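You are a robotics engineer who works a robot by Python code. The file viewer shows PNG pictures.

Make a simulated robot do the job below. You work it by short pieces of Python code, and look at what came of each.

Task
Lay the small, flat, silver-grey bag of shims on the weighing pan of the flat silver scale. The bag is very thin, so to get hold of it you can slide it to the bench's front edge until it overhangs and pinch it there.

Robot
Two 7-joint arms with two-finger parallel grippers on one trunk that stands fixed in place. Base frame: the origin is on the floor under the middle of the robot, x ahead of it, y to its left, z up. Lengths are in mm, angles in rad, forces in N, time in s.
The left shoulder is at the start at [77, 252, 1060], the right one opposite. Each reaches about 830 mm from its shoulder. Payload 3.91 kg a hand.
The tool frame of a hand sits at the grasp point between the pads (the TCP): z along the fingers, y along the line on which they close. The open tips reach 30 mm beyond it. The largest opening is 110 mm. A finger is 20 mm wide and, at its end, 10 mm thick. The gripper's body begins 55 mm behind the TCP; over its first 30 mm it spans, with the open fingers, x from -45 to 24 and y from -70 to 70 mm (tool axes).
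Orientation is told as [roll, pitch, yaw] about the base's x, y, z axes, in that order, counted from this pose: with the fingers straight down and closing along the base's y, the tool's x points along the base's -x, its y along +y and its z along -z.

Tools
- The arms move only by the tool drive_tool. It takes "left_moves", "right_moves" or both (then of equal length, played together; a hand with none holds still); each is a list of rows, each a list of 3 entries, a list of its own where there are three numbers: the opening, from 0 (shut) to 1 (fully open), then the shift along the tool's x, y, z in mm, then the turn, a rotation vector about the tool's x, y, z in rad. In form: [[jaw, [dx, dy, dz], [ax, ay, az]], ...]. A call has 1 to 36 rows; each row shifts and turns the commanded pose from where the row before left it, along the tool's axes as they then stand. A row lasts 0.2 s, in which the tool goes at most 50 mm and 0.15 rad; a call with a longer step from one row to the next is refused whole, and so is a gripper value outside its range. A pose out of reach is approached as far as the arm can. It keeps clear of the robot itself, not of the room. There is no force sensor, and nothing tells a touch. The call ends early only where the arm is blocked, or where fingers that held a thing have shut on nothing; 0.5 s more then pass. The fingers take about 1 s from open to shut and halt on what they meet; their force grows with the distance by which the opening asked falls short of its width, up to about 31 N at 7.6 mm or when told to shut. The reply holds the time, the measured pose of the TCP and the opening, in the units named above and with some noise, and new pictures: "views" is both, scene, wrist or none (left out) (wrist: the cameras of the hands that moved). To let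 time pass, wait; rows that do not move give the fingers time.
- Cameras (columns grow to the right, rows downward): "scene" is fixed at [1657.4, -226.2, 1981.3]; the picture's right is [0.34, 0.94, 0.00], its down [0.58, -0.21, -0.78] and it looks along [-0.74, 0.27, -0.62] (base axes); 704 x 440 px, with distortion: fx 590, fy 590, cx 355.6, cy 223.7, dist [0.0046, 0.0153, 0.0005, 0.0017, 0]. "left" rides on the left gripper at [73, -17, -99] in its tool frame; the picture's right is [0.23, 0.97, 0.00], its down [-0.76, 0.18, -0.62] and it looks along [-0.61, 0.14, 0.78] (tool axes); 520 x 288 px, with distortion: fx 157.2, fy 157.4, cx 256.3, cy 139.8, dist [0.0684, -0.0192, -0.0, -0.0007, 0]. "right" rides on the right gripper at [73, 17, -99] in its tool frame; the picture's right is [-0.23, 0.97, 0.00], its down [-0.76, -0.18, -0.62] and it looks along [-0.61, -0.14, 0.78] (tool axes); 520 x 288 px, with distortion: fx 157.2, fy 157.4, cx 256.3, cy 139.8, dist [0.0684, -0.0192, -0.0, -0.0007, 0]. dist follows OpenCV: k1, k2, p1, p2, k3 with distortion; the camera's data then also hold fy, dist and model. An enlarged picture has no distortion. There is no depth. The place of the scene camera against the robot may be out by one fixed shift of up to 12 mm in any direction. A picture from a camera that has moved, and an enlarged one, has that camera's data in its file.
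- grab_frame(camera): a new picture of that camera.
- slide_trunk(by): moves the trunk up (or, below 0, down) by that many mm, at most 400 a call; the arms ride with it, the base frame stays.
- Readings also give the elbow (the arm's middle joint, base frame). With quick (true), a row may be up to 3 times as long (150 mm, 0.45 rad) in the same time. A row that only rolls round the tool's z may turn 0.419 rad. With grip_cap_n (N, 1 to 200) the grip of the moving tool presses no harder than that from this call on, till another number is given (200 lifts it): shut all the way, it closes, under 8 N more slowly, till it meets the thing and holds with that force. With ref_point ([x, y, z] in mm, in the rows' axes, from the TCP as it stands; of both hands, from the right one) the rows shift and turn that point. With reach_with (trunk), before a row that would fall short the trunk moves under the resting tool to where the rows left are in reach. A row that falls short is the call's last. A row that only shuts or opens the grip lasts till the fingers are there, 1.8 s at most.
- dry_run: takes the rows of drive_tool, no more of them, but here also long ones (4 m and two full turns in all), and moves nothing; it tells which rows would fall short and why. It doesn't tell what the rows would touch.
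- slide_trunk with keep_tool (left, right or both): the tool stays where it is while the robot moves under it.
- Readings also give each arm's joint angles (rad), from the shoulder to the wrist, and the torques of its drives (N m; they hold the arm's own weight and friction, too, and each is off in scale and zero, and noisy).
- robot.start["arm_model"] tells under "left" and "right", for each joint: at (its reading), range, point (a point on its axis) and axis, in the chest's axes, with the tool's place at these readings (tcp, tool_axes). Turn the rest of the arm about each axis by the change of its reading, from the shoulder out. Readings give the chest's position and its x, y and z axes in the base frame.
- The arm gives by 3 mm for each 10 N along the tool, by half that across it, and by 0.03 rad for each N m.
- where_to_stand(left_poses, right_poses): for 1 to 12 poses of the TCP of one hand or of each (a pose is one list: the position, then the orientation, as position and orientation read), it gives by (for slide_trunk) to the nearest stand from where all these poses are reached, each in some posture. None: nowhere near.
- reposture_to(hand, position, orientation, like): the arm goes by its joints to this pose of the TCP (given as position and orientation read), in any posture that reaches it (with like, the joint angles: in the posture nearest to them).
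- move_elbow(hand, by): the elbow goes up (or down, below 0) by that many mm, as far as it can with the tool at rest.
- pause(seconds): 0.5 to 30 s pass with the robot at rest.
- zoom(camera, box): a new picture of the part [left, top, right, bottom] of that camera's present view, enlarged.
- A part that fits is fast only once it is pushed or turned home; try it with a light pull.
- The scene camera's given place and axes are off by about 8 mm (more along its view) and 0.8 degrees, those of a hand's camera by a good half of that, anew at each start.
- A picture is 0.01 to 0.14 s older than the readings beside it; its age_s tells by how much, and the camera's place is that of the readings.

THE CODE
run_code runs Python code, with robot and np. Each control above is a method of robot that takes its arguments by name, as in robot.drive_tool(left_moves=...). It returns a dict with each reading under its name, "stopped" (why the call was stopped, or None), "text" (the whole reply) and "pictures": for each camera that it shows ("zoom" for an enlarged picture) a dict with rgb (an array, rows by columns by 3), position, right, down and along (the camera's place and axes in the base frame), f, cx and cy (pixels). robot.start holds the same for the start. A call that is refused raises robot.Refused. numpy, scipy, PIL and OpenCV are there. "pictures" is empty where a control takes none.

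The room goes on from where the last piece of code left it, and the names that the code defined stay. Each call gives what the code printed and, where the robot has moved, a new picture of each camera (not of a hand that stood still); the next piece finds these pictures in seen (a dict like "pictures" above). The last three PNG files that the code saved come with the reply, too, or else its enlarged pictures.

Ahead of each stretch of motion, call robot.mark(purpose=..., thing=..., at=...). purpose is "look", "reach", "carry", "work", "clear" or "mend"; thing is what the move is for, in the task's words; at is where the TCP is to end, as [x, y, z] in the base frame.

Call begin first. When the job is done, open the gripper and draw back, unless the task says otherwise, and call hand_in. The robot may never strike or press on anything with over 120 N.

Request:
begin()

```text
The code runs in /workdir/runs/start0.
clock: 0.0
left_position: [408.0, 451.7, 1072.9]
left_orientation: [-0.001, 0.0, 0.0]
left_grip_width: 110.0
left_joint angles: [0.45, 1.997, 0.419, 1.841, 2.061, -1.716, 0.422]
left_joint torques: [7.09, 8.38, 10.57, -3.67, 0.07, 0.09, 0.13]
left_elbow: [119.6, 551.2, 1205.2]
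right_position: [430.6, -17.2, 1172.8]
right_orientation: [0.0, 0.001, -0.001]
right_grip_width: 109.9
right_joint angles: [2.608, 0.183, -1.237, 1.44, -1.121, 2.011, -1.702]
right_joint torques: [15.55, 2.42, 6.61, -3.44, -0.03, 0.06, -0.11]
right_elbow: [369.4, -284.7, 1219.0]
trunk travel left (down, up): [-323.0, 192.0]
chest position: [59.8, -0.6, 1071.2]
chest axes: [[0.8445, 0.0, -0.5355], [0.0, 1.0, 0.0], [0.5355, 0.0, 0.8445]]
at 0 s; pictures: scene, right, left
```

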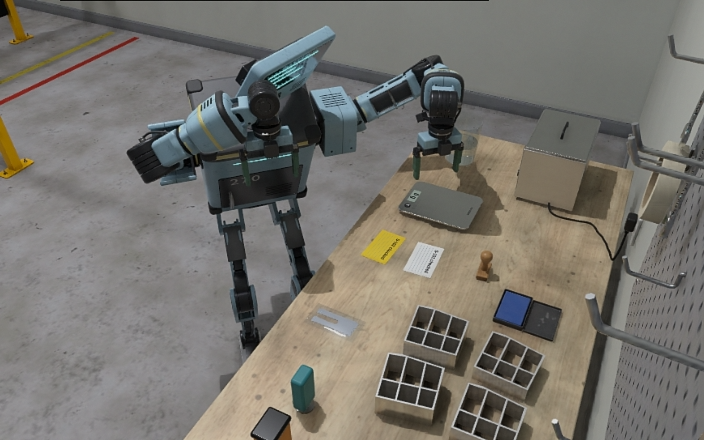

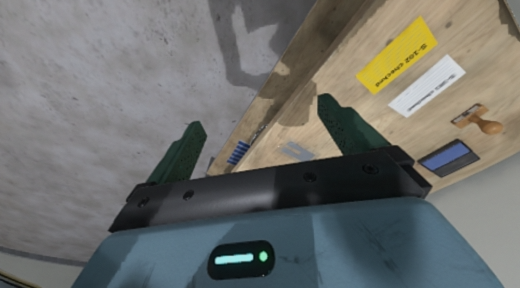

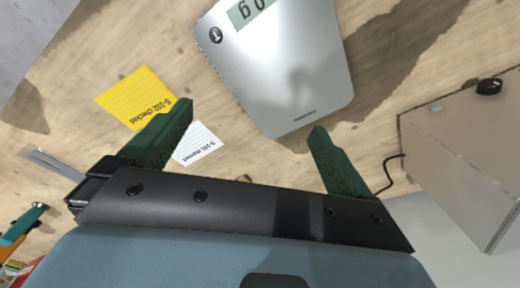

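```python
print(robot.start.keys())
print(robot.start['arm_model'])
for k,p in robot.start['pictures'].items():
    print(k,{a:b for a,b in p.items() if a!='rgb'})
z1=robot.zoom(camera='scene',box=[270,280,400,361])
z2=robot.zoom(camera='scene',box=[380,165,510,246])
z3=robot.zoom(camera='scene',box=[150,120,560,440])
for z in (z1,z2,z3):
    print({a:b for a,b in z['pictures']['zoom'].items() if a!='rgb'}, z['pictures']['zoom']['rgb'].shape)
```

```text
dict_keys(['stopped', 'text', 'clock', 'left_position', 'left_orientation', 'left_grip_width', 'left_joint angles', 'left_joint torques', 'left_elbow', 'right_position', 'right_orientation', 'right_grip_width', 'right_joint angles', 'right_joint torques', 'right_elbow', 'trunk travel left (down, up)', 'chest position', 'chest axes', 'pictures', 'arm_model'])
{'left': {'at': [0.45099, 1.99683, 0.41853, 1.84132, 2.06141, -1.71548, 0.42202], 'range': [[-1.15192, 2.96706], [-0.40143, 2.56563], [-2.56563, 2.56563], [0.03491, 2.51327], [-2.86234, 2.86234], [-2.00713, 2.00713], [-3.00197, 3.00197]], 'point': [[20.0, 182.0, 0.0], [20.0, 252.0, 0.0], [2.0, 342.9, 37.1], [-20.1, 550.0, 145.7], [47.3, 535.2, 221.8], [190.5, 450.5, 348.3], [219.9, 450.5, 301.9]], 'axis': [[0.0, -1.0, 0.0], [0.9, 0.0, 0.4358], [0.1801, -0.9106, -0.3719], [0.7284, 0.3776, -0.5717], [-0.6851, 0.4052, -0.6054], [-0.3459, -0.9123, -0.2192], [-0.5356, 0.0002, 0.8445]], 'slides': [False, False, False, False, False, False, False], 'tcp': [292.2, 450.5, 187.9], 'tool_axes': [[-0.8445, -0.0001, -0.5356], [0.0, 1.0, -0.0002], [0.5356, -0.0002, -0.8445]]}, 'right': {'at': [2.60787, 0.18378, -1.23691, 1.4399, -1.1198, 2.00992, -1.70239], 'range': [[-1.15192, 2.96706], [-0.40143, 2.56563], [-2.56563, 2.56563], [0.03491, 2.51327], [-2.86234, 2.86234], [-2.00713,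 2.00713], [-3.00197, 3.00197]], 'point': [[20.0, -182.0, 0.0], [20.0, -252.0, 0.0], [69.9, -270.2, 84.5], [180.6, -285.0, 291.1], [183.8, -205.9, 356.7], [157.2, -18.5, 445.1], [186.6, -18.4, 398.6]], 'axis': [[0.0, -1.0, 0.0], [0.8609, 0.0, -0.5088], [0.5002, -0.1828, 0.8464], [-0.8438, -0.3222, 0.4291], [-0.1274, 0.8971, 0.4231], [-0.8369, 0.1318, -0.5312], [0.5359, 0.0004, -0.8443]], 'slides': [False, False, False, False, False, False, False], 'tcp': [259.0, -18.4, 284.7], 'tool_axes': [[-0.8443, 0.0006, -0.5359], [0.0003, 1.0, 0.0006], [0.5359, 0.0004, -0.8443]]}}
scene {'position': array([1657.4, -226.2, 1981.3]), 'right': array([0.3415, 0.9399, 0.    ]), 'down': array([ 0.584 , -0.2122, -0.7835]), 'along': array([-0.7364,  0.2676, -0.6214]), 'f': 590.0, 'cx': 355.6, 'cy': 223.7, 'fy': 590.0, 'dist': array([0.0046, 0.0153, 0.0005, 0.0017, 0.    ]), 'model': 'radial', 'age_s': 0.046}
right {'position': array([ 3.571e+02, -8.000e-01,  1.272e+03]), 'right': array([ 0.2287,  0.9735, -0.0011]), 'down': array([ 0.7616, -0.1782,  0.6231]), 'along': array([ 0.6064, -0.1433, -0.7821]), 'f': 157.2, 'cx': 256.3, 'cy': 139.8, 'fy': 157.4, 'dist': array([ 0.0684, -0.0192, -0.    , -0.0007,  0.    ]), 'model': 'radial', 'age_s': 0.039}
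left {'position': array([ 334.4,  434.6, 1172. ]), 'right': array([-0.2272,  0.9738, -0.0011]), 'down': array([0.7622, 0.1786, 0.6223]), 'along': array([ 0.6062,  0.1405, -0.7828]), 'f': 157.2, 'cx': 256.3, 'cy': 139.8, 'fy': 157.4, 'dist': array([ 0.0684, -0.0192, -0.    , -0.0007,  0.    ]), 'model': 'radial', 'age_s': 0.042}
{'position': array([1657.4, -226.2, 1981.3]), 'right': array([0.3415, 0.9399, 0.    ]), 'down': array([ 0.584 , -0.2122, -0.7835]), 'along': array([-0.7364,  0.2676, -0.6214]), 'f': 3194.2, 'cx': 463.8, 'cy': -303.1, 'age_s': 0.046} (442, 704, 3)
{'position': array([1657.4, -226.2, 1981.3]), 'right': array([0.3415, 0.9399, 0.    ]), 'down': array([ 0.584 , -0.2122, -0.7835]), 'along': array([-0.7364,  0.2676, -0.6214]), 'f': 3200.2, 'cx': -132.2, 'cy': 319.3, 'age_s': 0.046} (442, 704, 3)
{'position': array([1657.4, -226.2, 1981.3]), 'right': array([0.3415, 0.9399, 0.    ]), 'down': array([ 0.584 , -0.2122, -0.7835]), 'along': array([-0.7364,  0.2676, -0.6214]), 'f': 815.0, 'cx': 353.3, 'cy': 143.2, 'age_s': 0.046} (442, 704, 3)
at 0 s; pictures: 002_zoom.png, 003_zoom.png, 004_zoom.png
```

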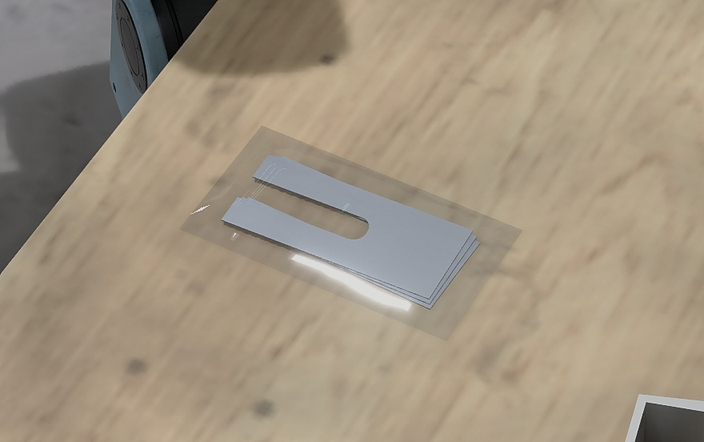

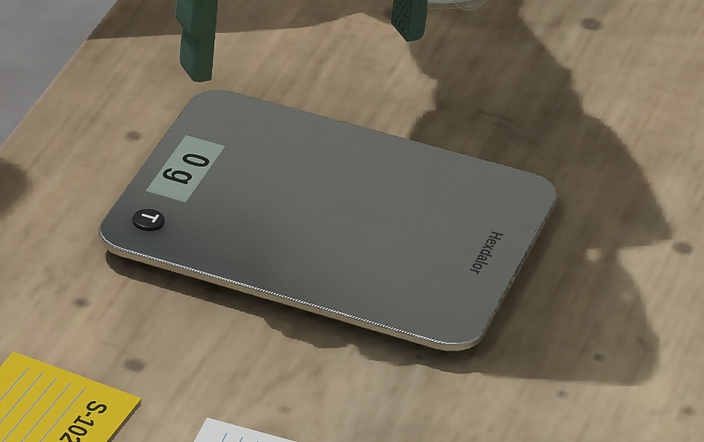

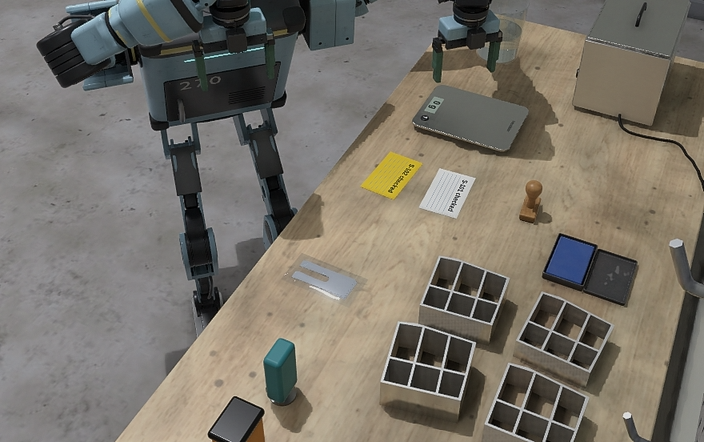

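```python
import cv2
from PIL import Image
from scipy.spatial.transform import Rotation as Rot
def ray(p,u,v):
    K=np.array([[p['f'],0,p['cx']],[0,p.get('fy',p['f']),p['cy']],[0,0,1]])
    d=np.array(p.get('dist',np.zeros(5)),float)
    x,y=cv2.undistortPointsIter(np.array([[[u,v]]],float),K,d,None,None,(3,100,1e-9))[0,0]
    r=x*p['right']+y*p['down']+p['along']
    return np.array(p['position'],float), r/np.linalg.norm(r)
def onz(p,u,v,z):
    o,r=ray(p,u,v); return o+r*(z-o[2])/r[2]
def tri(*obs):
    A=np.zeros((3,3));b=np.zeros(3);rs=[]
    for p,u,v in obs:
        o,r=ray(p,u,v);M=np.eye(3)-np.outer(r,r);A+=M;b+=M@o;rs.append((o,M))
    X=np.linalg.solve(A,b)
    return X,[round(float(np.linalg.norm(M@(X-o))),1) for o,M in rs]
def proj(p,X):
    d=np.array(X,float)-p['position']
    c=np.array([d@p['right'],d@p['down'],d@p['along']])
    K=np.array([[p['f'],0,p['cx']],[0,p.get('fy',p['f']),p['cy']],[0,0,1]])
    return cv2.projectPoints(c[None],np.zeros(3),np.zeros(3),K,np.array(p.get('dist',np.zeros(5)),float))[0][0,0]
def zm(cam,box): return robot.zoom(camera=cam,box=box)['pictures']['zoom']
np.set_printoptions(precision=3,suppress=True)
S0=robot.start['pictures']
zbag=z1['pictures']['zoom'];zscale=z2['pictures']['zoom'];zall=z3['pictures']['zoom']
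zs=zm('scene',[350,215,460,284])
zr=zm('right',[340,5,490,125])
zl=zm('left',[85,55,235,175])
```

```text
at 0 s; pictures: 005_zoom.png, 006_zoom.png, 007_zoom.png
```

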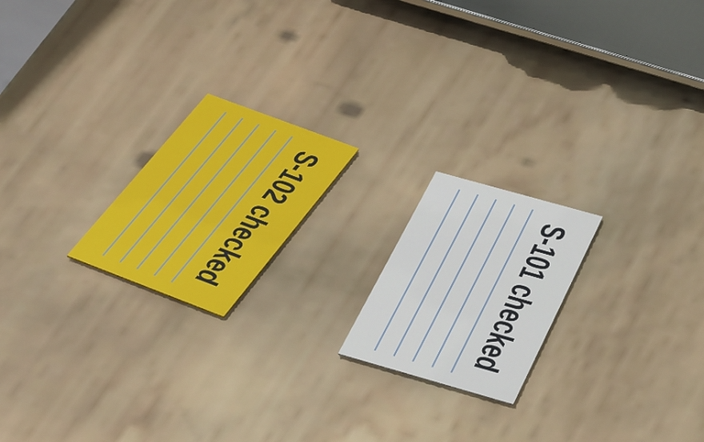

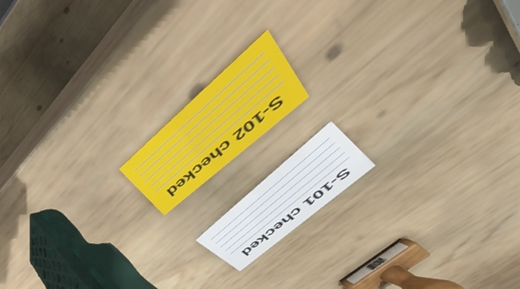

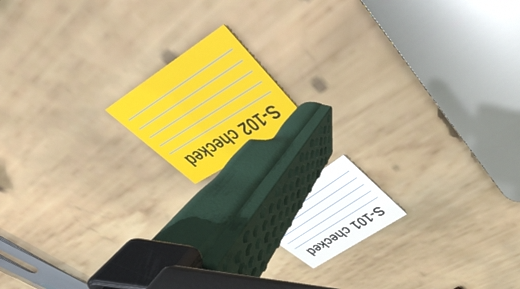

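```python
C={'y1':[(zs,208,94),(zr,268,29),(zl,224,25)],
'y2':[(zs,358,149),(zr,309,96)],
'y3':[(zs,223,316),(zr,164,215),(zl,194,183)],
'y4':[(zs,68,256),(zr,119,169),(zl,106,109)],
'w1':[(zs,436,172),(zr,331,122),(zl,344,155)],
'w2':[(zs,602,216),(zr,375,165),(zl,406,214)],
'w3':[(zs,514,404),(zr,240,271),(zl,313,268)],
'w4':[(zs,339,354),(zr,196,239)]}
for k,o in C.items():
    print(k,tri(*o), tri(*o[1:]) if len(o)==3 else '')
```

```text
y1 (array([436.187, 289.418, 904.771]), [10.8, 8.0, 4.5]) (array([436.184, 282.48 , 901.252]), [1.1, 1.1])
y2 (array([493.273, 344.039, 898.539]), [7.8, 7.8]) 
y3 (array([575.592, 241.541, 905.364]), [8.9, 6.1, 4.0]) (array([575.397, 236.06 , 903.815]), [1.4, 1.4])
y4 (array([518.026, 193.047, 905.812]), [9.1, 7.0, 3.2]) (array([518.483, 186.896, 903.114]), [0.9, 0.9])
w1 (array([520.173, 365.229, 902.836]), [9.8, 6.3, 4.8]) (array([520.043, 359.666, 900.519]), [1.4, 1.4])
w2 (array([571.449, 421.254, 902.017]), [9.7, 5.9, 5.4]) (array([570.135, 415.523, 901.212]), [2.1, 2.1])
w3 (array([664.917, 335.079, 903.494]), [8.2, 4.9, 4.6]) (array([663.185, 330.277, 903.343]), [1.7, 1.7])
w4 (array([612.772, 283.005, 900.184]), [6.4, 6.4])
at 0 s; pictures: none, as the robot has not moved
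```

```python
for k,o in C.items():
    print(k,[onz(*a,902) for a in o])
print('bag')
bagpx=[(263,126),(522,231),(446,340),(180,229)]
B=[onz(zbag,*a,902) for a in bagpx]
for b in B: print(b)
print([np.linalg.norm(B[i]-B[(i+1)%4]) for i in range(4)])
print('shim',[onz(zbag,*a,903) for a in [(268,156),(474,230),(481,242),(431,308),(223,220)]])
print('edge')
for p,u,v in [(zbag,217,0),(zbag,0,274),(zscale,0,157),(zscale,88,39),(zall,117,441),(zs,0,93),(zs,75,0)]:
    print(onz(p,u,v,900))
print('scale')
for a in [(207,85),(565,182),(475,354),(90,240),(148,217),(186,168)]:
    print(onz(zscale,*a,920))
zr2=zm('right',[210,100,330,180])
zl2=zm('left',[170,0,380,150])
zl3=zm('left',[0,110,110,210])
```

```text
y1 [array([431.279, 302.457, 902.   ]), array([434.947, 281.541, 902.   ]), array([437.031, 282.855, 902.   ])]
y2 [array([490.316, 350.743, 902.   ]), array([491.756, 330.646, 902.   ])]
y3 [array([571.982, 252.416, 902.   ]), array([574.863, 236.441, 902.   ]), array([578.902, 234.361, 902.   ])]
y4 [array([513.651, 204.067, 902.   ]), array([518.052, 187.131, 902.   ]), array([520.266, 185.639, 902.   ])]
w1 [array([516.695, 376.787, 902.   ]), array([517.923, 357.285, 902.   ]), array([520.684, 360.109, 902.   ])]
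w2 [array([568.59 , 432.441, 902.   ]), array([567.332, 412.702, 902.   ]), array([572.222, 415.899, 902.   ])]
w3 [array([662.707, 344.854, 902.   ]), array([662.115, 329.987, 902.   ]), array([667.535, 329.627, 902.   ])]
w4 [array([610.373, 289.14 , 902.   ]), array([610.065, 273.756, 902.   ])]
bag
[648.263  41.166 902.   ]
[750.065 131.33  902.   ]
[797.55   78.052 902.   ]
[696.464 -12.696 902.   ]
[np.float64(135.98941716056703), np.float64(71.36803655073525), np.float64(135.84443256137442), np.float64(72.280267976758)]
shim [array([668.148,  37.474, 903.   ]), array([742.991, 110.962, 903.   ]), array([750.757, 111.451, 903.   ]), array([779.183,  77.665, 903.   ]), array([698.773,   6.793, 903.   ])]
edge
[558.036  45.533 900.   ]
[692.997 -94.697 900.   ]
[259.616 363.447 900.   ]
[162.81  460.127 900.   ]
[ 916.407 -324.421  900.   ]
[395.994 214.693 900.   ]
[342.584 271.032 900.   ]
scale
[259.435 494.006 920.   ]
[416.857 643.142 920.   ]
[536.495 521.271 920.   ]
[375.417 369.903 920.   ]
[366.857 408.561 920.   ]
[331.487 447.764 920.   ]
at 0 s; pictures: 008_zoom.png, 009_zoom.png, 010_zoom.png
```

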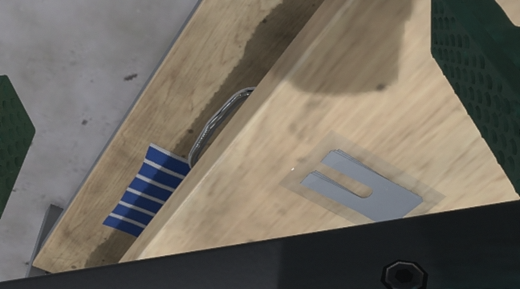

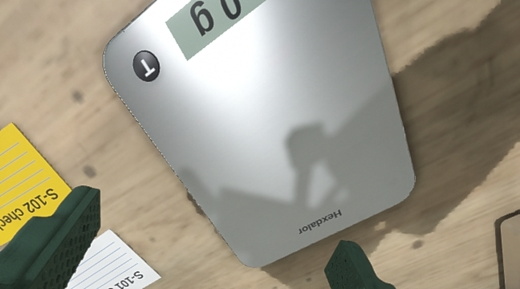

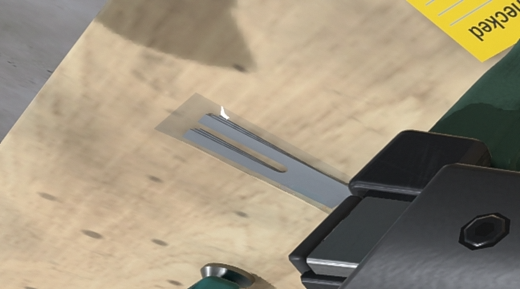

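```python
print('bag near corners',tri((zr2,333,131),(zl3,196,93)),tri((zr2,280,184),(zl3,154,128)))
print([onz(zr2,*a,902) for a in [(333,131),(280,184),(446,195)]],[onz(zl3,*a,902) for a in [(196,93),(154,128)]])
print('edge L',[onz(zl3,*a,900) for a in [(0,144),(106,0)]])
print('T',tri((zscale,148,217),(zl2,146,66)))
for z in (915,920,925,930): print(z,onz(zscale,148,217,z),onz(zl2,146,66,z),'|',onz(zscale,190,202,z),onz(zl2,187,61,z))
def ori(R):
    R0=np.diag([-1,1,-1.])
    return Rot.from_matrix(R@R0.T).as_euler('xyz')
def Rof(o): return Rot.from_euler('xyz',o).as_matrix()@np.diag([-1,1,-1.])
def RT(yaw,pitch,s=1):
    y_,p=np.radians([yaw,pitch]);h=np.array([np.cos(y_),np.sin(y_),0])
    z=h*np.cos(p)-np.array([0,0,1])*np.sin(p);x=s*np.array([-h[1],h[0],0]);return np.c_[x,np.cross(z,x),z]
def P6(p,R): return [float(a) for a in list(p)+list(ori(R))]
poses={'slide':([705,30,930],RT(44,55)),'slide_end':([630,-45,930],RT(44,55)),'prepinch':([565,-108,902],RT(44,0)),'pinch':([602,-71,902],RT(44,0))}
for yaw in (44,60,75,90):
    h=np.array([np.cos(np.radians(yaw)),np.sin(np.radians(yaw)),0])
    poses['place%d'%yaw]=(np.array([412,503,1000])-35*h,RT(yaw,40))
    poses['out%d'%yaw]=(np.array([412,503,960])-100*h,RT(yaw,40))
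for k,(p,R) in poses.items():
    print(k,robot.where_to_stand(right_poses=[P6(p,R)])['text'],'| L',robot.where_to_stand(left_poses=[P6(p,R)])['text'])
za=zm('right',[235,110,285,150])
zb=zm('scene',[400,110,500,190])
zc=zm('scene',[225,110,315,190])
```

```text
bag near corners (array([651.742,  30.664, 905.738]), [0.8, 0.8]) (array([698.525, -19.962, 906.593]), [0.7, 0.7])
[array([653.767,  30.798, 902.   ]), array([701.855, -20.316, 902.   ]), array([748.745, 121.793, 902.   ])] [array([657.375,  24.397, 902.   ]), array([706.004, -28.508, 902.   ])]
edge L [array([ 758.244, -165.11 ,  900.   ]), array([583.377,  10.83 , 900.   ])]
T (array([373.451, 396.699, 929.276]), [7.8, 7.8])
915 [360.777 411.552 915.   ] [371.763 387.223 915.   ] | [355.881 439.486 915.   ] [362.453 414.374 915.   ]
920 [366.857 408.561 920.   ] [371.036 388.145 920.   ] | [361.984 436.364 920.   ] [361.907 414.767 920.   ]
925 [372.937 405.571 925.   ] [370.31  389.066 925.   ] | [368.087 433.243 925.   ] [361.361 415.161 925.   ]
930 [379.017 402.58  930.   ] [369.583 389.988 930.   ] | [374.19  430.121 930.   ] [360.815 415.554 930.   ]
slide by: 0.0 | L by: None
slide_end by: 0.0 | L by: 0.0
prepinch by: 0.0 | L by: None
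pinch by: 0.0 | L by: None
place44 by: None | L by: -100.0
out44 by: None | L by: -200.0
place60 by: None | L by: 0.0
out60 by: None | L by: -200.0
place75 by: None | L by: 0.0
out75 by: None | L by: 0.0
place90 by: None | L by: 0.0
out90 by: None | L by: 0.0
at 0 s; pictures: scene, 035_zoom.png, 036_zoom.png, 037_zoom.png
```

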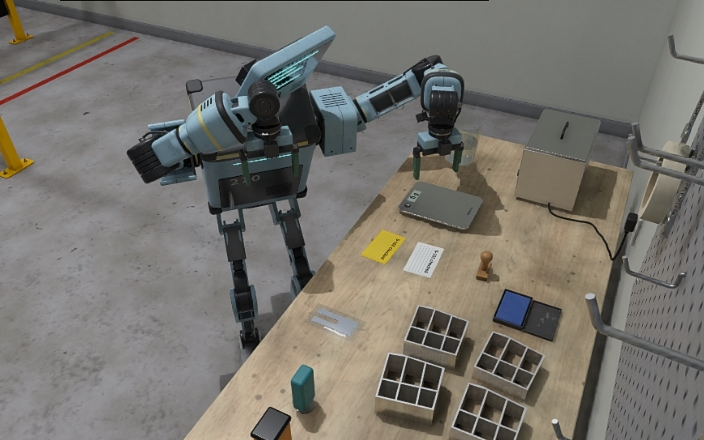

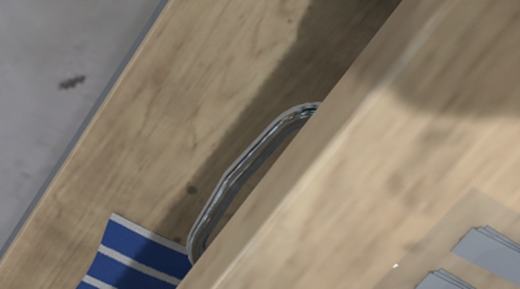

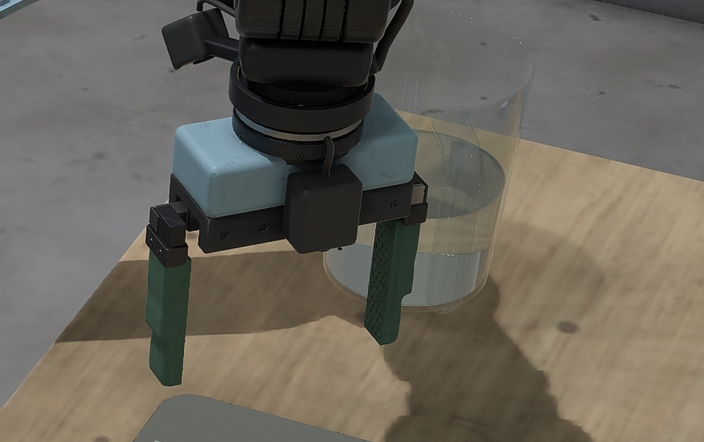

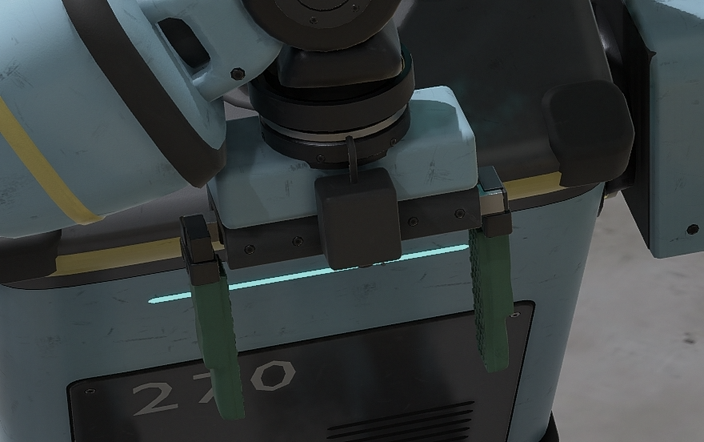

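```python
import time
def wts(hand,*ps):
    r=robot.where_to_stand(**{hand+'_poses':[P6(p,R) for p,R in ps]})
    return r.get('by')
def H(yaw): return np.array([np.cos(np.radians(yaw)),np.sin(np.radians(yaw)),0])
t0=time.time()
print('glass',onz(zb,407,265,900),onz(zb,325,255,900),onz(zb,490,275,900))
print('right place')
for s in (1,-1):
  for pitch in (25,35):
    print(s,pitch,[(yaw,wts('right',(np.array([412,490,975])-50*H(yaw),RT(yaw,pitch,s)))) for yaw in (44,60,75,90,105)])
print('left pinch')
for s in (1,-1):
  for pitch in (0,15):
    print(s,pitch,[(yaw,wts('left',(np.array([610,-55,903]),RT(yaw,pitch,s)))) for yaw in (-46,-20,0,15,30,44)])
print(time.time()-t0)
print(robot.grab_frame(camera='scene')['text'])
```

```text
glass [157.448 699.423 900.   ] [129.525 656.804 900.   ] [185.332 742.242 900.   ]
right place
1 25 [(44, None), (60, None), (75, None), (90, None), (105, None)]
1 35 [(44, None), (60, None), (75, None), (90, None), (105, None)]
-1 25 [(44, None), (60, None), (75, None), (90, None), (105, None)]
-1 35 [(44, None), (60, None), (75, None), (90, None), (105, None)]
left pinch
1 0 [(-46, 0.0), (-20, 0.0), (0, 0.0), (15, -100.0), (30, -100.0), (44, None)]
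1 15 [(-46, 0.0), (-20, 0.0), (0, 0.0), (15, 0.0), (30, 0.0), (44, None)]
-1 0 [(-46, 0.0), (-20, 0.0), (0, None), (15, None), (30, None), (44, None)]
-1 15 [(-46, 0.0), (-20, 0.0), (0, -100.0), (15, None), (30, None), (44, None)]
2.21439528465271
taken
at 0 s; pictures: scene
```

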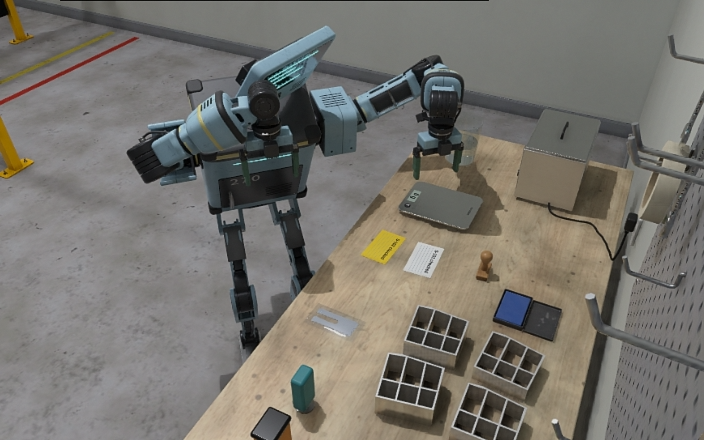

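```python
from scipy.optimize import least_squares
AM=robot.start['arm_model']
CP=np.array(robot.start['chest position']);CA=np.array(robot.start['chest axes']).T
def rotv(a,th):
    K=np.array([[0,-a[2],a[1]],[a[2],0,-a[0]],[-a[1],a[0],0]]);return np.eye(3)+np.sin(th)*K+(1-np.cos(th))*K@K
def fk(hand,q,cp=None,ca=None,full=False):
    cp=CP if cp is None else cp; ca=CA if ca is None else ca
    m=AM[hand];R=np.eye(3);t=np.zeros(3);pts=[];axs=[]
    for i in range(7):
        a=np.array(m['axis'][i]);a=a/np.linalg.norm(a);p=np.array(m['point'][i])
        pts.append(cp+ca@(R@p+t));axs.append(ca@R@a)
        Ri=rotv(a,q[i]-m['at'][i]);t=t+R@(p-Ri@p);R=R@Ri
    P=cp+ca@(R@np.array(m['tcp'])+t);Rt=ca@R@np.array(m['tool_axes']).T
    return (P,Rt,np.array(pts),np.array(axs)) if full else (P,Rt)
for h in ('left','right'):
    P,R,pts,axs=fk(h,AM[h]['at'],full=True);print(h,P,R,pts)
def ik(hand,p,R,q0,cp=None,ca=None):
    lo,hi=np.array(AM[hand]['range']).T
    def f(q):
        P,Rt=fk(hand,q,cp,ca);return np.r_[(P-p)/200,Rot.from_matrix(Rt@R.T).as_rotvec(),0.002*(q-q0)]
    s=least_squares(f,np.clip(q0,lo+1e-3,hi-1e-3),bounds=(lo,hi),max_nfev=40)
    return s.x,np.linalg.norm(s.fun[:6])
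rng=np.random.default_rng(0)
def fam(hand,p,R,N=25,cp=None):
    lo,hi=np.array(AM[hand]['range']).T;out=[]
    for i in range(N):
        q0=np.array(AM[hand]['at'])+(rng.normal(0,0.9,7) if i else 0)
        q,e=ik(hand,np.array(p,float),R,q0,cp)
        if e<0.003: out.append((q,fk(hand,q,cp,full=True)[2][3],min(np.min(q-lo),np.min(hi-q))))
    return out
nn=np.array([0.721,0.693,0]);tt=np.array([0.693,-0.721,0]);ZZ=np.array([0,0,1.])
def NT(n,t,z): return n*nn+t*tt+z*ZZ
t0=time.time()
for name,p,R in [('pinch20',NT(385,400,903),RT(20,0)),('place20',np.array([412,490,975])-50*H(20),RT(20,35)),('place60',np.array([412,490,975])-50*H(60),RT(60,35)),('place90',np.array([412,490,975])-50*H(90),RT(90,35))]:
    print(name)
    for q,e,m in fam('left',p,R,12): print('  ',q.round(2),e.round(),round(m,2))
print(time.time()-t0)
```

```text
left [ 407.183  449.9   1073.408] [[-1. -0.  0.]
 [-0.  1. -0.]
 [-0. -0. -1.]] [[  76.69   181.4   1060.49 ]
 [  76.69   251.4   1060.49 ]
 [  81.356  342.3   1101.46 ]
 [ 120.848  549.4   1205.007]
 [ 218.519  534.6   1233.181]
 [ 407.192  449.9   1263.327]
 [ 407.173  449.9   1208.398]]
right [ 430.982  -19.    1172.935] [[-1.     0.001  0.   ]
 [ 0.001  1.     0.   ]
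 [-0.     0.    -1.   ]] [[  76.69  -182.6   1060.49 ]
 [  76.69  -252.6   1060.49 ]
 [ 164.08  -270.8   1105.129]
 [ 368.201 -285.6   1220.323]
 [ 406.032 -206.5   1274.008]
 [ 430.906  -19.1   1362.906]
 [ 430.834  -19.    1307.893]]
pinch20
   [ 1.69  0.   -1.61  1.65 -0.45 -2.01 -0.  ] [376. 222. 915.] 0.0
   [ 0.8  -0.4  -0.72  1.65  1.68  1.14  2.56] [169. 103. 776.] 0.0
   [ 1.32 -0.05 -1.24  1.65 -0.89 -1.76 -0.33] [311. 206. 827.] 0.25
   [ 1.25 -0.08 -1.17  1.65 -0.98 -1.69 -0.38] [294. 197. 813.] 0.32
place20
place60
place90
   [ 0.01  2.42  0.37  2.23  1.46 -1.73  1.05] [ 236.  464. 1263.] 0.15
   [-0.19  2.18  0.68  2.23  1.33 -2.01  1.  ] [ 236.  513. 1195.] 0.0
   [-0.19  2.18  0.68  2.23  1.33 -2.01  1.  ] [ 236.  513. 1195.] 0.0
   [-0.19  2.18  0.68  2.23  1.33 -2.01  1.  ] [ 236.  513. 1195.] 0.0
   [-0.14  2.23  0.61  2.23  1.36 -1.95  1.02] [ 236.  505. 1209.] 0.05
   [ 2.95  0.96 -2.46  2.23  1.33 -2.01  1.  ] [ 236.  513. 1195.] 0.0
   [ 0.07  2.57  0.25  2.22  1.53 -1.56  1.07] [ 238.  427. 1295.] 0.0
   [-0.19  2.18  0.68  2.23  1.33 -2.01  1.  ] [ 236.  513. 1195.] 0.0
   [ 2.95  0.96 -2.46  2.23  1.33 -2.01  1.  ] [ 236.  513. 1195.] 0.0
   [-0.19  2.18  0.68  2.23  1.33 -2.01  1.  ] [ 236.  513. 1195.] 0.0
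   [ 0.07  2.57  0.25  2.23  1.53 -1.56  1.07] [ 238.  427. 1295.] 0.0
   [ 0.07  2.57  0.25  2.23  1.53 -1.56  1.07] [ 238.  427. 1295.] 0.0
3.245875358581543
at 0 s; pictures: none, as the robot has not moved
```

```python
def unit(v): v=np.array(v,float);return v/np.linalg.norm(v)
def pk1(a,u,v):
    u=u-a*(a@u);v=v-a*(a@v);return np.arctan2(a@np.cross(u,v),u@v)
def dec3(a1,a2,a3,R):
    v=R@a3;u=a3;c=a1@a2
    al=(c*(a2@u)-a1@v)/(c*c-1);be=(c*(a1@v)-a2@u)/(c*c-1);cr=np.cross(a1,a2)
    g2=(1-al*al-be*be-2*al*be*c)/(cr@cr);out=[]
    if g2<0: return out
    for sg in (1,-1):
        z=al*a1+be*a2+sg*np.sqrt(g2)*cr
        t2=pk1(a2,u,z);t1=pk1(a1,z,v);R3=rotv(a2,-t2)@rotv(a1,-t1)@R
        out.append((t1,t2,pk1(a3,a2,R3@a2)))
    return out
def wrap(q,lo,hi):
    m=(lo+hi)/2;return (q-m+np.pi)%(2*np.pi)-np.pi+m
def aik(hand,p,R,cp=None,ca=None,N=72):
    cp=CP if cp is None else cp;ca=CA if ca is None else ca
    m=AM[hand];A=[unit(a) for a in m['axis']];Pt=np.array(m['point']);at=np.array(m['at']);lo,hi=np.array(m['range']).T
    Rc=ca.T@R;W=ca.T@(p-190*R[:,2]-cp);S=Pt[1];E=Pt[3];W0=Pt[5];d=np.linalg.norm(W-S)
    qs=np.linspace(0.3,hi[3],60);ds=[np.linalg.norm(E+rotv(A[3],q-at[3])@(W0-E)-S) for q in qs]
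    if d<ds[-1] or d>max(ds): return []
    q4=np.interp(d,ds[::-1],qs[::-1]);R4=rotv(A[3],q4-at[3]);w=unit(E+R4@(W0-E)-S);u=unit(W-S)
    Ra=rotv(unit(np.cross(w,u)),np.arccos(np.clip(w@u,-1,1)));out=[]
    for ph in np.linspace(-np.pi,np.pi,N,endpoint=False):
        Rs=rotv(u,ph)@Ra;Rw=(Rs@R4).T@Rc@np.array(m['tool_axes'])
        for a in dec3(*A[:3],Rs):
            for b in dec3(*A[4:],Rw):
                q=wrap(at+np.r_[a,q4-at[3],b],lo,hi)
                mg=min(np.min(q-lo),np.min(hi-q))
                if mg>0: out.append((q,cp+ca@(S+Rs@(E-S)),mg))
    return out
EDGE=424.
def dbench(X):
    X=np.atleast_2d(X);a=np.maximum(EDGE-X@nn,0);b=np.maximum(np.maximum(X[:,2]-900,780-X[:,2]),0);return np.hypot(a,b)
def clear(hand,q,cp=None,ca=None):
    pts=fk(hand,q,cp,ca,full=True)[2]
    X=np.vstack([np.linspace(pts[1],pts[3],10),np.linspace(pts[3],pts[4],4),np.linspace(pts[4],pts[5],10)])
    return dbench(X).min()
def summ(hand,p,R,cp=None):
    sol=[(q,e,m,clear(hand,q,cp)) for q,e,m in aik(hand,p,R,cp)]
    sol=[s for s in sol if s[3]>75 and s[0][5]<0]
    o=[]
    for br in (0,1):
        ss=[s for s in sol if (s[0][1]>np.pi/2)==br]
        if ss:
            s=max(ss,key=lambda s:min(s[2],(s[3]-60)/200));o.append('%s e%s m%.2f c%.0f n%d'%(s[0].round(2),s[1].round(),s[2],s[3],len(ss)))
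    return ' || '.join(o)
for dz in (0,150):
  cp=CP+[0,0,dz]
  print('dz',dz)
  for t in (320,460):
    for yaw in (-20,-10,0,15,30,44):
      print('pinch',t,yaw,summ('left',NT(390,t,903),RT(yaw,0),cp))
  for yaw in (-90,-66,-46,-20,0,20,44,60,75,90,110,134):
    print('place',yaw,summ('left',np.array([410,500,960])-50*H(yaw),RT(yaw,30),cp))
```

```text
dz 0
pinch 320 -20 [ 0.52 -0.1  -0.48  2.26 -0.2  -0.69 -1.52] e[ 89. 205. 730.] m0.25 c118 n16
pinch 320 -10 [ 0.54 -0.11 -0.58  2.23 -0.62 -0.75 -1.2 ] e[ 92. 198. 731.] m0.29 c146 n19
pinch 320 0 [ 0.67 -0.02 -0.76  2.16 -0.95 -1.   -0.85] e[132. 223. 732.] m0.35 c171 n21
pinch 320 15 [ 0.86 -0.01 -0.94  2.03 -1.16 -1.4  -0.63] e[190. 223. 747.] m0.39 c137 n13
pinch 320 30 [ 1.   -0.08 -1.03  1.85 -1.26 -1.71 -0.55] e[230. 200. 768.] m0.30 c120 n11
pinch 320 44 [ 1.03 -0.21 -0.98  1.66 -1.42 -1.85 -0.52] e[234. 158. 781.] m0.16 c146 n7
pinch 460 -20 [ 0.95 -0.12 -0.69  1.77 -0.53 -0.69 -0.99] e[221. 193. 765.] m0.28 c118 n16
pinch 460 -10 [ 1.01 -0.12 -0.81  1.71 -0.8  -0.89 -0.7 ] e[238. 191. 774.] m0.28 c121 n19
pinch 460 0 [ 2.24 -0.1  -2.17  1.63  0.14 -1.65  0.61] e[ 405.  194. 1077.] m0.30 c118 n20
pinch 460 15 [ 1.26 -0.19 -1.07  1.44 -0.98 -1.47 -0.35] e[294. 161. 823.] m0.21 c100 n18
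pinch 460 30 [ 1.52 -0.27 -1.31  1.18 -0.75 -1.84 -0.12] e[337. 136. 886.] m0.14 c87 n17
pinch 460 44 
place -90 [ 2.86  1.46 -2.42  1.14  2.69 -1.83  2.88] e[ 133.  580. 1080.] m0.11 c155 n8 || [-0.16  2.32 -0.56  1.14 -2.66 -1.84  2.15] e[ 239.  505. 1205.] m0.17 c155 n13
place -66 [-0.08  1.27  0.93  1.51  2.34 -1.6  -2.88] e[ 46. 576. 989.] m0.12 c89 n8 || [ 0.24  2.3  -0.79  1.51 -2.58 -1.46  2.31] e[ 163.  515. 1247.] m0.27 c155 n14
place -46 [-0.7   1.13  1.39  1.81  2.39 -1.16 -2.72] e[ -32.  565. 1020.] m0.28 c125 n9 || [ 2.45  2.01 -1.75  1.81  2.39 -1.16 -2.72] e[ -32.  565. 1020.] m0.28 c125 n17
place -20 [-0.82  0.92  1.47  2.19  2.01 -0.73 -2.15] e[ -96.  535. 1024.] m0.33 c136 n11 || [ 2.33  2.22 -1.67  2.19  2.01 -0.73 -2.15] e[ -96.  535. 1024.] m0.33 c136 n19
place 0 [-0.31  0.79  1.24  2.45  1.26 -1.02 -1.43] e[-80. 509. 916.] m0.07 c77 n15 || [ 2.84  2.35 -1.9   2.45  1.26 -1.02 -1.43] e[-80. 509. 916.] m0.07 c77 n20
place 20 
place 44 
place 60 
place 75 [-0.02  2.19  0.4   2.43  1.08 -1.86  0.95] e[ 212.  516. 1213.] m0.09 c155 n6
place 90 [-0.09  2.38  0.39  2.23  1.36 -1.81  1.11] e[ 250.  472. 1242.] m0.18 c155 n5
place 110 [-0.2   2.47  0.43  1.95  1.62 -1.87  1.19] e[ 282.  448. 1235.] m0.09 c155 n3
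place 134 [ 2.72 -0.28  2.51  1.59  2.86 -1.25  0.56] e[ 360.  177. 1221.] m0.00 c155 n1 || [-0.33  2.51  0.45  1.59  1.87 -1.98  1.25] e[ 309.  438. 1211.] m0.03 c155 n2
dz 150
pinch 320 -20 [ 0.36 -0.09 -0.38  1.9  -0.07 -0.17 -1.67] e[ 35. 210. 882.] m0.31 c118 n17
pinch 320 -10 [ 0.47  0.07 -0.64  1.87 -1.22 -0.5  -0.39] e[ 70. 257. 876.] m0.47 c146 n20
pinch 320 0 [ 0.56  0.08 -0.78  1.81 -1.34 -0.81 -0.25] e[ 96. 257. 877.] m0.48 c171 n23
pinch 320 15 [ 0.69  0.03 -0.93  1.69 -1.39 -1.21 -0.18] e[136. 238. 882.] m0.43 c161 n14
pinch 320 30 [ 0.88 -0.02 -1.1   1.51 -1.3  -1.63 -0.11] e[193. 217. 899.] m0.38 c134 n14
pinch 320 44 [ 0.92 -0.17 -1.02  1.31 -1.37 -1.8  -0.07] e[203. 169. 912.] m0.21 c161 n10
pinch 460 -20 [ 0.83 -0.09 -0.69  1.42 -1.18 -0.37 -0.32] e[184. 201. 898.] m0.31 c118 n22
pinch 460 -10 [ 0.92 -0.07 -0.88  1.37 -1.25 -0.71 -0.12] e[210. 205. 908.] m0.33 c131 n24
pinch 460 0 [ 1.75 -0.1  -2.11  1.27 -0.28 -1.55  0.56] e[ 376.  194. 1073.] m0.31 c119 n31
pinch 460 15 [ 1.39 -0.17 -1.55  1.05 -0.73 -1.55  0.22] e[314. 167. 991.] m0.24 c116 n26
pinch 460 30 [ 1.42 -0.39 -1.56  0.67 -0.62 -1.68  0.32] e[ 301.   97. 1017.] m0.01 c163 n7
pinch 460 44 
place -90 [ 1.4   1.36 -1.15  0.99  2.56 -1.73  2.64] e[ 155.  571. 1155.] m0.28 c155 n17 || [-0.66  2.24 -0.31  0.99 -2.57 -1.73  1.99] e[ 275.  518. 1250.] m0.28 c155 n14
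place -66 [ 2.45  0.66  2.33  1.38 -1.89 -1.77  1.79] e[ 320.  473. 1268.] m0.24 c155 n20 || [-0.3   2.15 -0.55  1.38 -2.42 -1.39  2.04] e[ 221.  539. 1301.] m0.42 c155 n19
place -46 [ 2.56  0.65  2.27  1.69 -1.68 -1.64  1.77] e[ 314.  470. 1297.] m0.30 c155 n23 || [ 0.14  2.06 -0.81  1.69 -2.32 -1.03  2.05] e[ 152.  555. 1327.] m0.51 c155 n21
place -20 [-0.39  0.78  0.87  2.06  1.78 -0.71 -2.39] e[ -92.  502. 1068.] m0.45 c155 n26 || [ 1.4   1.98 -1.66  2.06 -2.34 -0.34  2.07] e[  -4.  568. 1279.] m0.45 c155 n28
place 0 [ 0.01  0.34  0.86  2.3   1.06 -1.03 -1.93] e[-67. 385. 940.] m0.21 c106 n34 || [ 2.54  2.32 -2.32  2.3   0.81 -0.41 -1.27] e[-108.  510. 1108.] m0.21 c155 n29
place 20 [ 0.78 -0.34  1.17  2.47  0.45 -1.53 -2.37] e[158. 166. 898.] m0.04 c100 n51 || [ 2.62  2.23 -2.52  2.47  0.02 -0.83 -0.39] e[ -81.  525. 1100.] m0.04 c155 n27
place 44 [ 0.54 -0.39  0.69  2.51 -0.19 -1.17 -1.73] e[ 93. 143. 895.] m0.00 c122 n29 || [-0.94  1.59  0.79  2.51 -0.03 -1.6   0.49] e[ 105.  584. 1191.] m0.00 c155 n13
place 60 [ 0.53 -0.31  0.43  2.43 -0.69 -1.23 -1.26] e[ 92. 161. 889.] m0.09 c115 n27 || [-0.87  1.87  0.76  2.43  0.31 -1.88  0.81] e[ 197.  563. 1205.] m0.09 c155 n11
place 75 [ 0.61 -0.23  0.28  2.29 -1.01 -1.43 -0.94] e[120. 183. 886.] m0.17 c98 n9 || [-0.54  2.33  0.37  2.29  0.86 -1.73  1.31] e[ 302.  485. 1291.] m0.23 c155 n8
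place 90 [ 0.77 -0.3   0.32  2.11 -1.28 -1.5  -0.77] e[171. 163. 902.] m0.10 c86 n5 || [-0.65  2.33  0.56  2.11  1.09 -1.82  1.32] e[ 310.  483. 1271.] m0.19 c155 n6
place 110 [ 2.41  0.78 -2.45  1.83  1.36 -1.88  1.36] e[ 324.  471. 1255.] m0.11 c155 n4 || [-0.68  2.42  0.59  1.83  1.41 -1.81  1.37] e[ 331.  459. 1270.] m0.15 c155 n5
place 134 [ 1.29 -0.28  0.69  1.47 -1.75 -1.82 -0.22] e[310. 178. 983.] m0.12 c89 n8 || [-0.76  2.46  0.64  1.47  1.7  -1.87  1.38] e[ 344.  448. 1252.] m0.11 c155 n5
at 0 s; pictures: none, as the robot has not moved
```

```python
for s in (1,-1):
  for ys,yp,yl in [(0,30,20),(0,15,10),(10,20,0),(-10,30,10)]:
    ps=[(NT(545,469,925)-15*H(ys),RT(ys,45,s)),(NT(440,340,925)-15*H(ys),RT(ys,45,s)),(NT(390,340,903),RT(yp,0,s)),(NT(390,340,903)-60*H(yp),RT(yp,0,s)),
        (np.array([410,500,985])-50*H(40),RT(yl,30,s)),(np.array([410,500,965])-85*H(40),RT(yl,50,s))]
    print(s,ys,yp,yl,[wts('left',a) for a in ps],wts('left',*ps))
def row(p0,R0,p1,R1,j): return [float(j),[float(a) for a in R0.T@(np.array(p1)-p0)],[float(a) for a in Rot.from_matrix(R0.T@R1).as_rotvec()]]
pL=np.array(robot.start['left_position']);RL=Rof(robot.start['left_orientation'])
for s in (1,-1):
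    way=[(pL,RL),(NT(545,469,975)-15*H(0),RT(0,45,s)),(NT(440,340,925)-15*H(0),RT(0,45,s)),(NT(390,340,903)-60*H(20),RT(20,0,s)),(NT(390,340,903),RT(20,0,s))]
    r=robot.dry_run(left_moves=[row(*way[i],*way[i+1],0) for i in range(len(way)-1)])
    print(s,r)
```

```text
1 0 30 20 [-100.0, 0.0, 0.0, 0.0, -200.0, -200.0] None
1 0 15 10 [-100.0, 0.0, 0.0, 0.0, -200.0, -100.0] None
1 10 20 0 [-100.0, 0.0, 0.0, 0.0, -100.0, -100.0] 100.0
1 -10 30 10 [-100.0, 0.0, 0.0, 0.0, -200.0, -100.0] None
-1 0 30 20 [-100.0, 0.0, None, None, -200.0, -200.0] None
-1 0 15 10 [-100.0, 0.0, None, None, -200.0, -100.0] None
-1 10 20 0 [-100.0, 0.0, None, None, -100.0, -100.0] None
-1 -10 30 10 [-100.0, 0.0, None, None, -200.0, -100.0] None
1 {'stopped': None, 'text': 'left hand would fall short: row 1, 2, 3, 4 (row 1: joint 2 at its end (1 is at the shoulder); short by 160.0 mm and 0.541 rad; another posture of the arm reaches the last pose; with reach_with the robot looks for a place from which the rows are in reach)', 'left hand would fall short': 'row 1, 2, 3, 4 (row 1: joint 2 at its end (1 is at the shoulder); short by 160.0 mm and 0.541 rad; another posture of the arm reaches the last pose; with reach_with the robot looks for a place from which the rows are in reach)', 'pictures': {}}
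-1 {'stopped': None, 'text': 'left hand would fall short: row 1, 2, 3, 4 (row 1: joint 2 at its end (1 is at the shoulder); short by 111.0 mm and 0.367 rad; the last pose is in reach with the trunk moved by -50.0 mm; with reach_with the robot looks for a place from which the rows are in reach)', 'left hand would fall short': 'row 1, 2, 3, 4 (row 1: joint 2 at its end (1 is at the shoulder); short by 111.0 mm and 0.367 rad; the last pose is in reach with the trunk moved by -50.0 mm; with reach_with the robot looks for a place from which the rows are in reach)', 'pictures': {}}
at 0 s; pictures: scene
```

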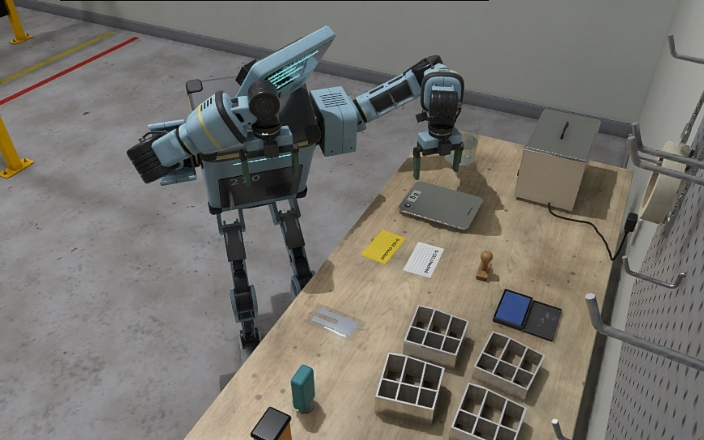

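```python
up=lambda z:(np.array([250,252,z]),RT(0,-70))
print([(z,wts('left',up(z))) for z in range(1780,2100,25)])
def reachx(extra,zs):
    lo,hi=650,1000;b0=wts('left',*extra) if extra else 0.0
    for i in range(7):
        m=(lo+hi)/2
        b=wts('left',*extra,(np.array([m,252,zs]),RT(0,0)))
        if b==b0: lo=m
        else: hi=m
    return b0,lo
print(reachx([],1060))
for z in (1880,1930,1980,2010):
    b=wts('left',up(z))
    if b is not None: print(z,reachx([up(z)],1060+b))
```

```text
[(1780, 100.0), (1805, 100.0), (1830, 100.0), (1855, 100.0), (1880, 100.0), (1905, 100.0), (1930, 100.0), (1955, None), (1980, None), (2005, None), (2030, None), (2055, None), (2080, None)]
(0.0, 786.71875)
1880 (100.0, 857.8125)
1930 (100.0, 857.8125)
at 0 s; pictures: scene
```

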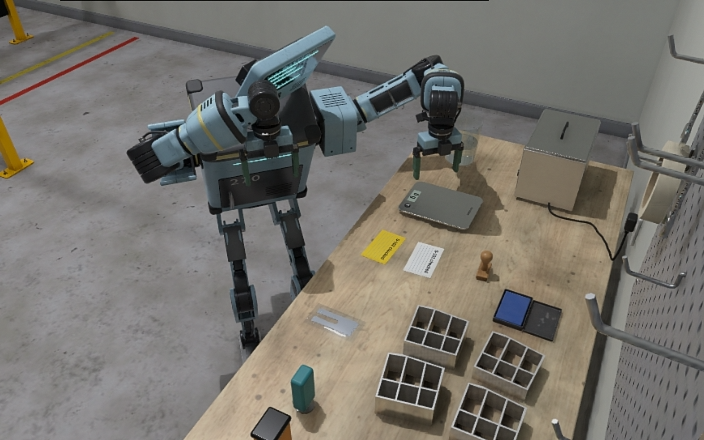

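```python
def tiles(cam,box,w,h):
    out=[]
    nx=int(np.ceil((box[2]-box[0]-w)/(w*0.85)))+1;ny=int(np.ceil((box[3]-box[1]-h)/(h*0.85)))+1
    for y in np.linspace(box[1],box[3]-h,ny):
        for x in np.linspace(box[0],box[2]-w,nx):
            out.append(zm(cam,[int(x),int(y),int(x)+w,int(y)+h]))
    return out
def ortho(ts,z,nr=(350,850),tr=(-450,650),s=1.0):
    T,N=np.meshgrid(np.arange(tr[0],tr[1],s),np.arange(nr[1],nr[0],-s))
    X=N[...,None]*nn+T[...,None]*tt+z*ZZ
    img=np.zeros(T.shape+(3,),np.uint8)
    for p in ts:
        d=X-p['position'];zc=d@p['along'];u=p['f']*(d@p['right'])/zc+p['cx'];v=p['f']*(d@p['down'])/zc+p['cy']
        h,w=p['rgb'].shape[:2];ok=(zc>0)&(u>1)&(u<w-2)&(v>1)&(v<h-2)
        r=cv2.remap(np.ascontiguousarray(p['rgb']),u.astype(np.float32),v.astype(np.float32),cv2.INTER_LINEAR);img[ok]=r[ok]
    return img
TS0=tiles('scene',[250,120,560,400],160,100)
TL0=tiles('left',[0,0,520,200],130,72)
TR0=tiles('right',[210,0,520,190],130,72)
Image.fromarray(np.vstack([ortho(t,901) for t in (TS0,TL0,TR0)])).save('ortho0.png')
```

```text
at 0 s; pictures: ortho0.png
```

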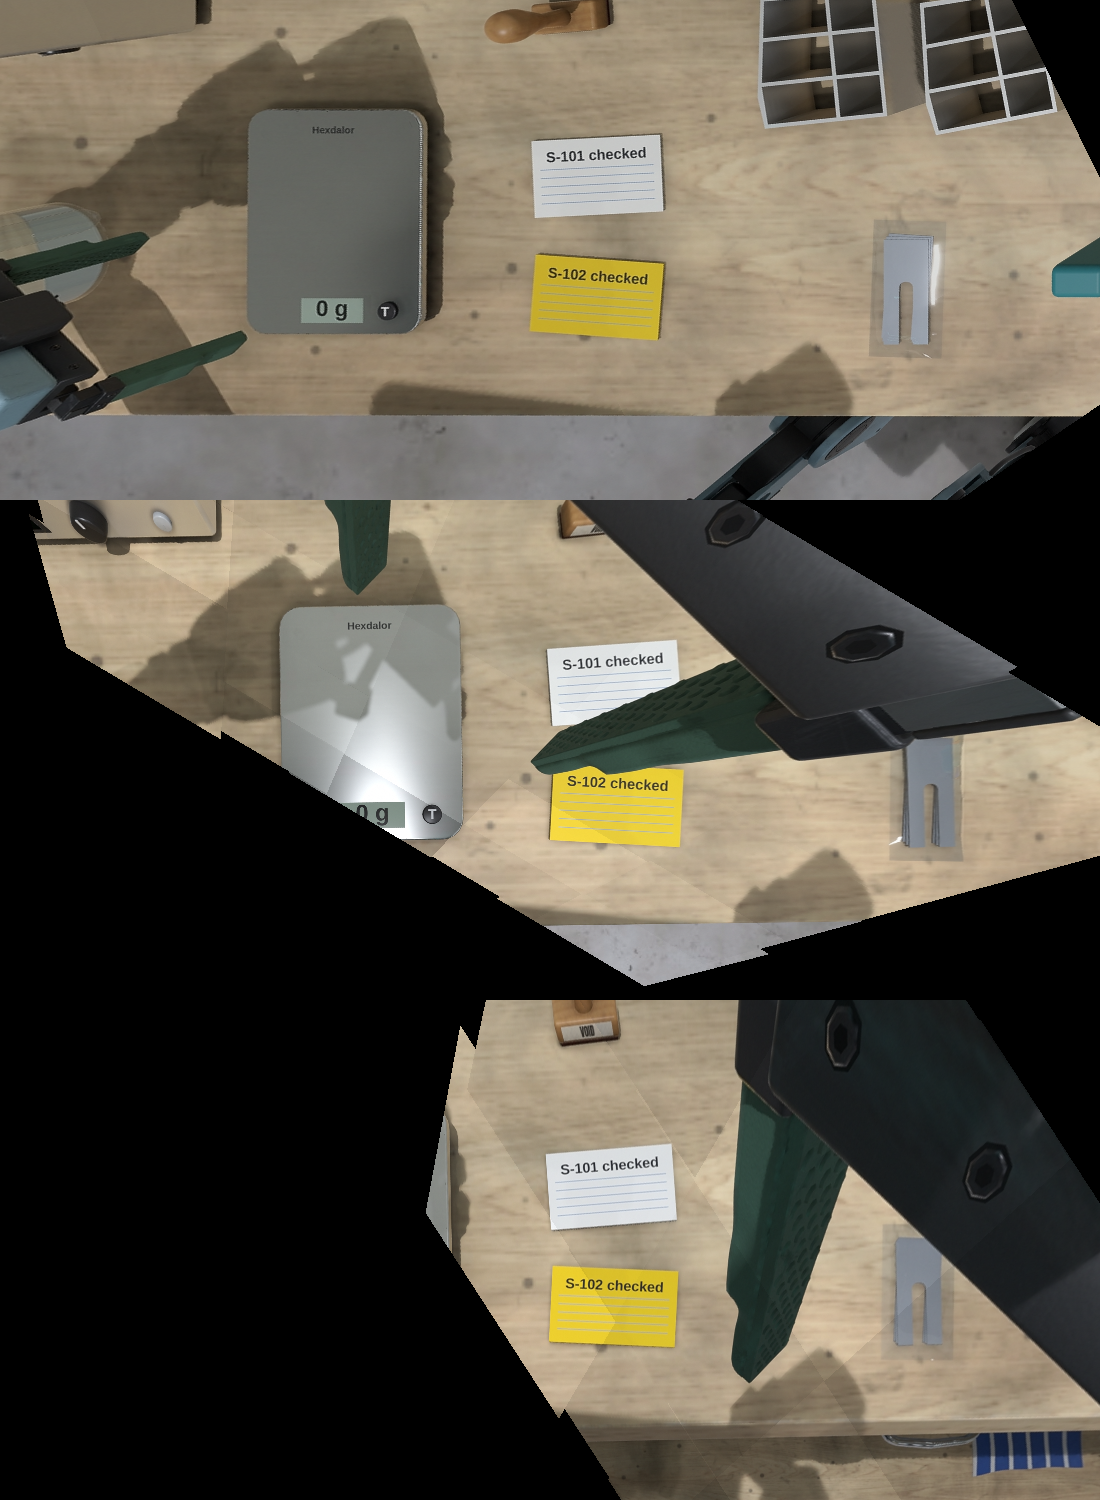

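```python
robot.mark(purpose='reach',thing='bag of shims',at=[712,40,930])
r1=robot.slide_trunk(by=160)
print(r1['text'])
```

```text
clock: 2.5
left_position: [408.7, 449.5, 1231.4]
left_orientation: [-0.001, 0.002, 0.0]
left_grip_width: 110.0
left_joint angles: [-0.023, 2.157, 0.4, 1.691, 2.135, -1.567, 0.318]
left_joint torques: [8.53, 7.47, 10.21, -3.67, 0.14, 0.03, 0.09]
left_elbow: [106.8, 523.3, 1407.6]
right_position: [432.9, -16.7, 1330.7]
right_orientation: [0.001, 0.003, 0.001]
right_grip_width: 109.9
right_joint angles: [2.276, 0.147, -1.286, 1.276, -1.208, 2.009, -1.866]
right_joint torques: [17.03, 1.85, 6.94, -2.97, 0.05, 0.13, -0.16]
right_elbow: [327.1, -270.2, 1381.1]
trunk travel left (down, up): [-483.0, 32.0]
chest position: [10.5, 0.7, 1233.6]
chest axes: [[0.9671, -0.0001, -0.2543], [0.0, 1.0, -0.0001], [0.2543, 0.0001, 0.9671]]
at 3 s; pictures: scene, right, left
```

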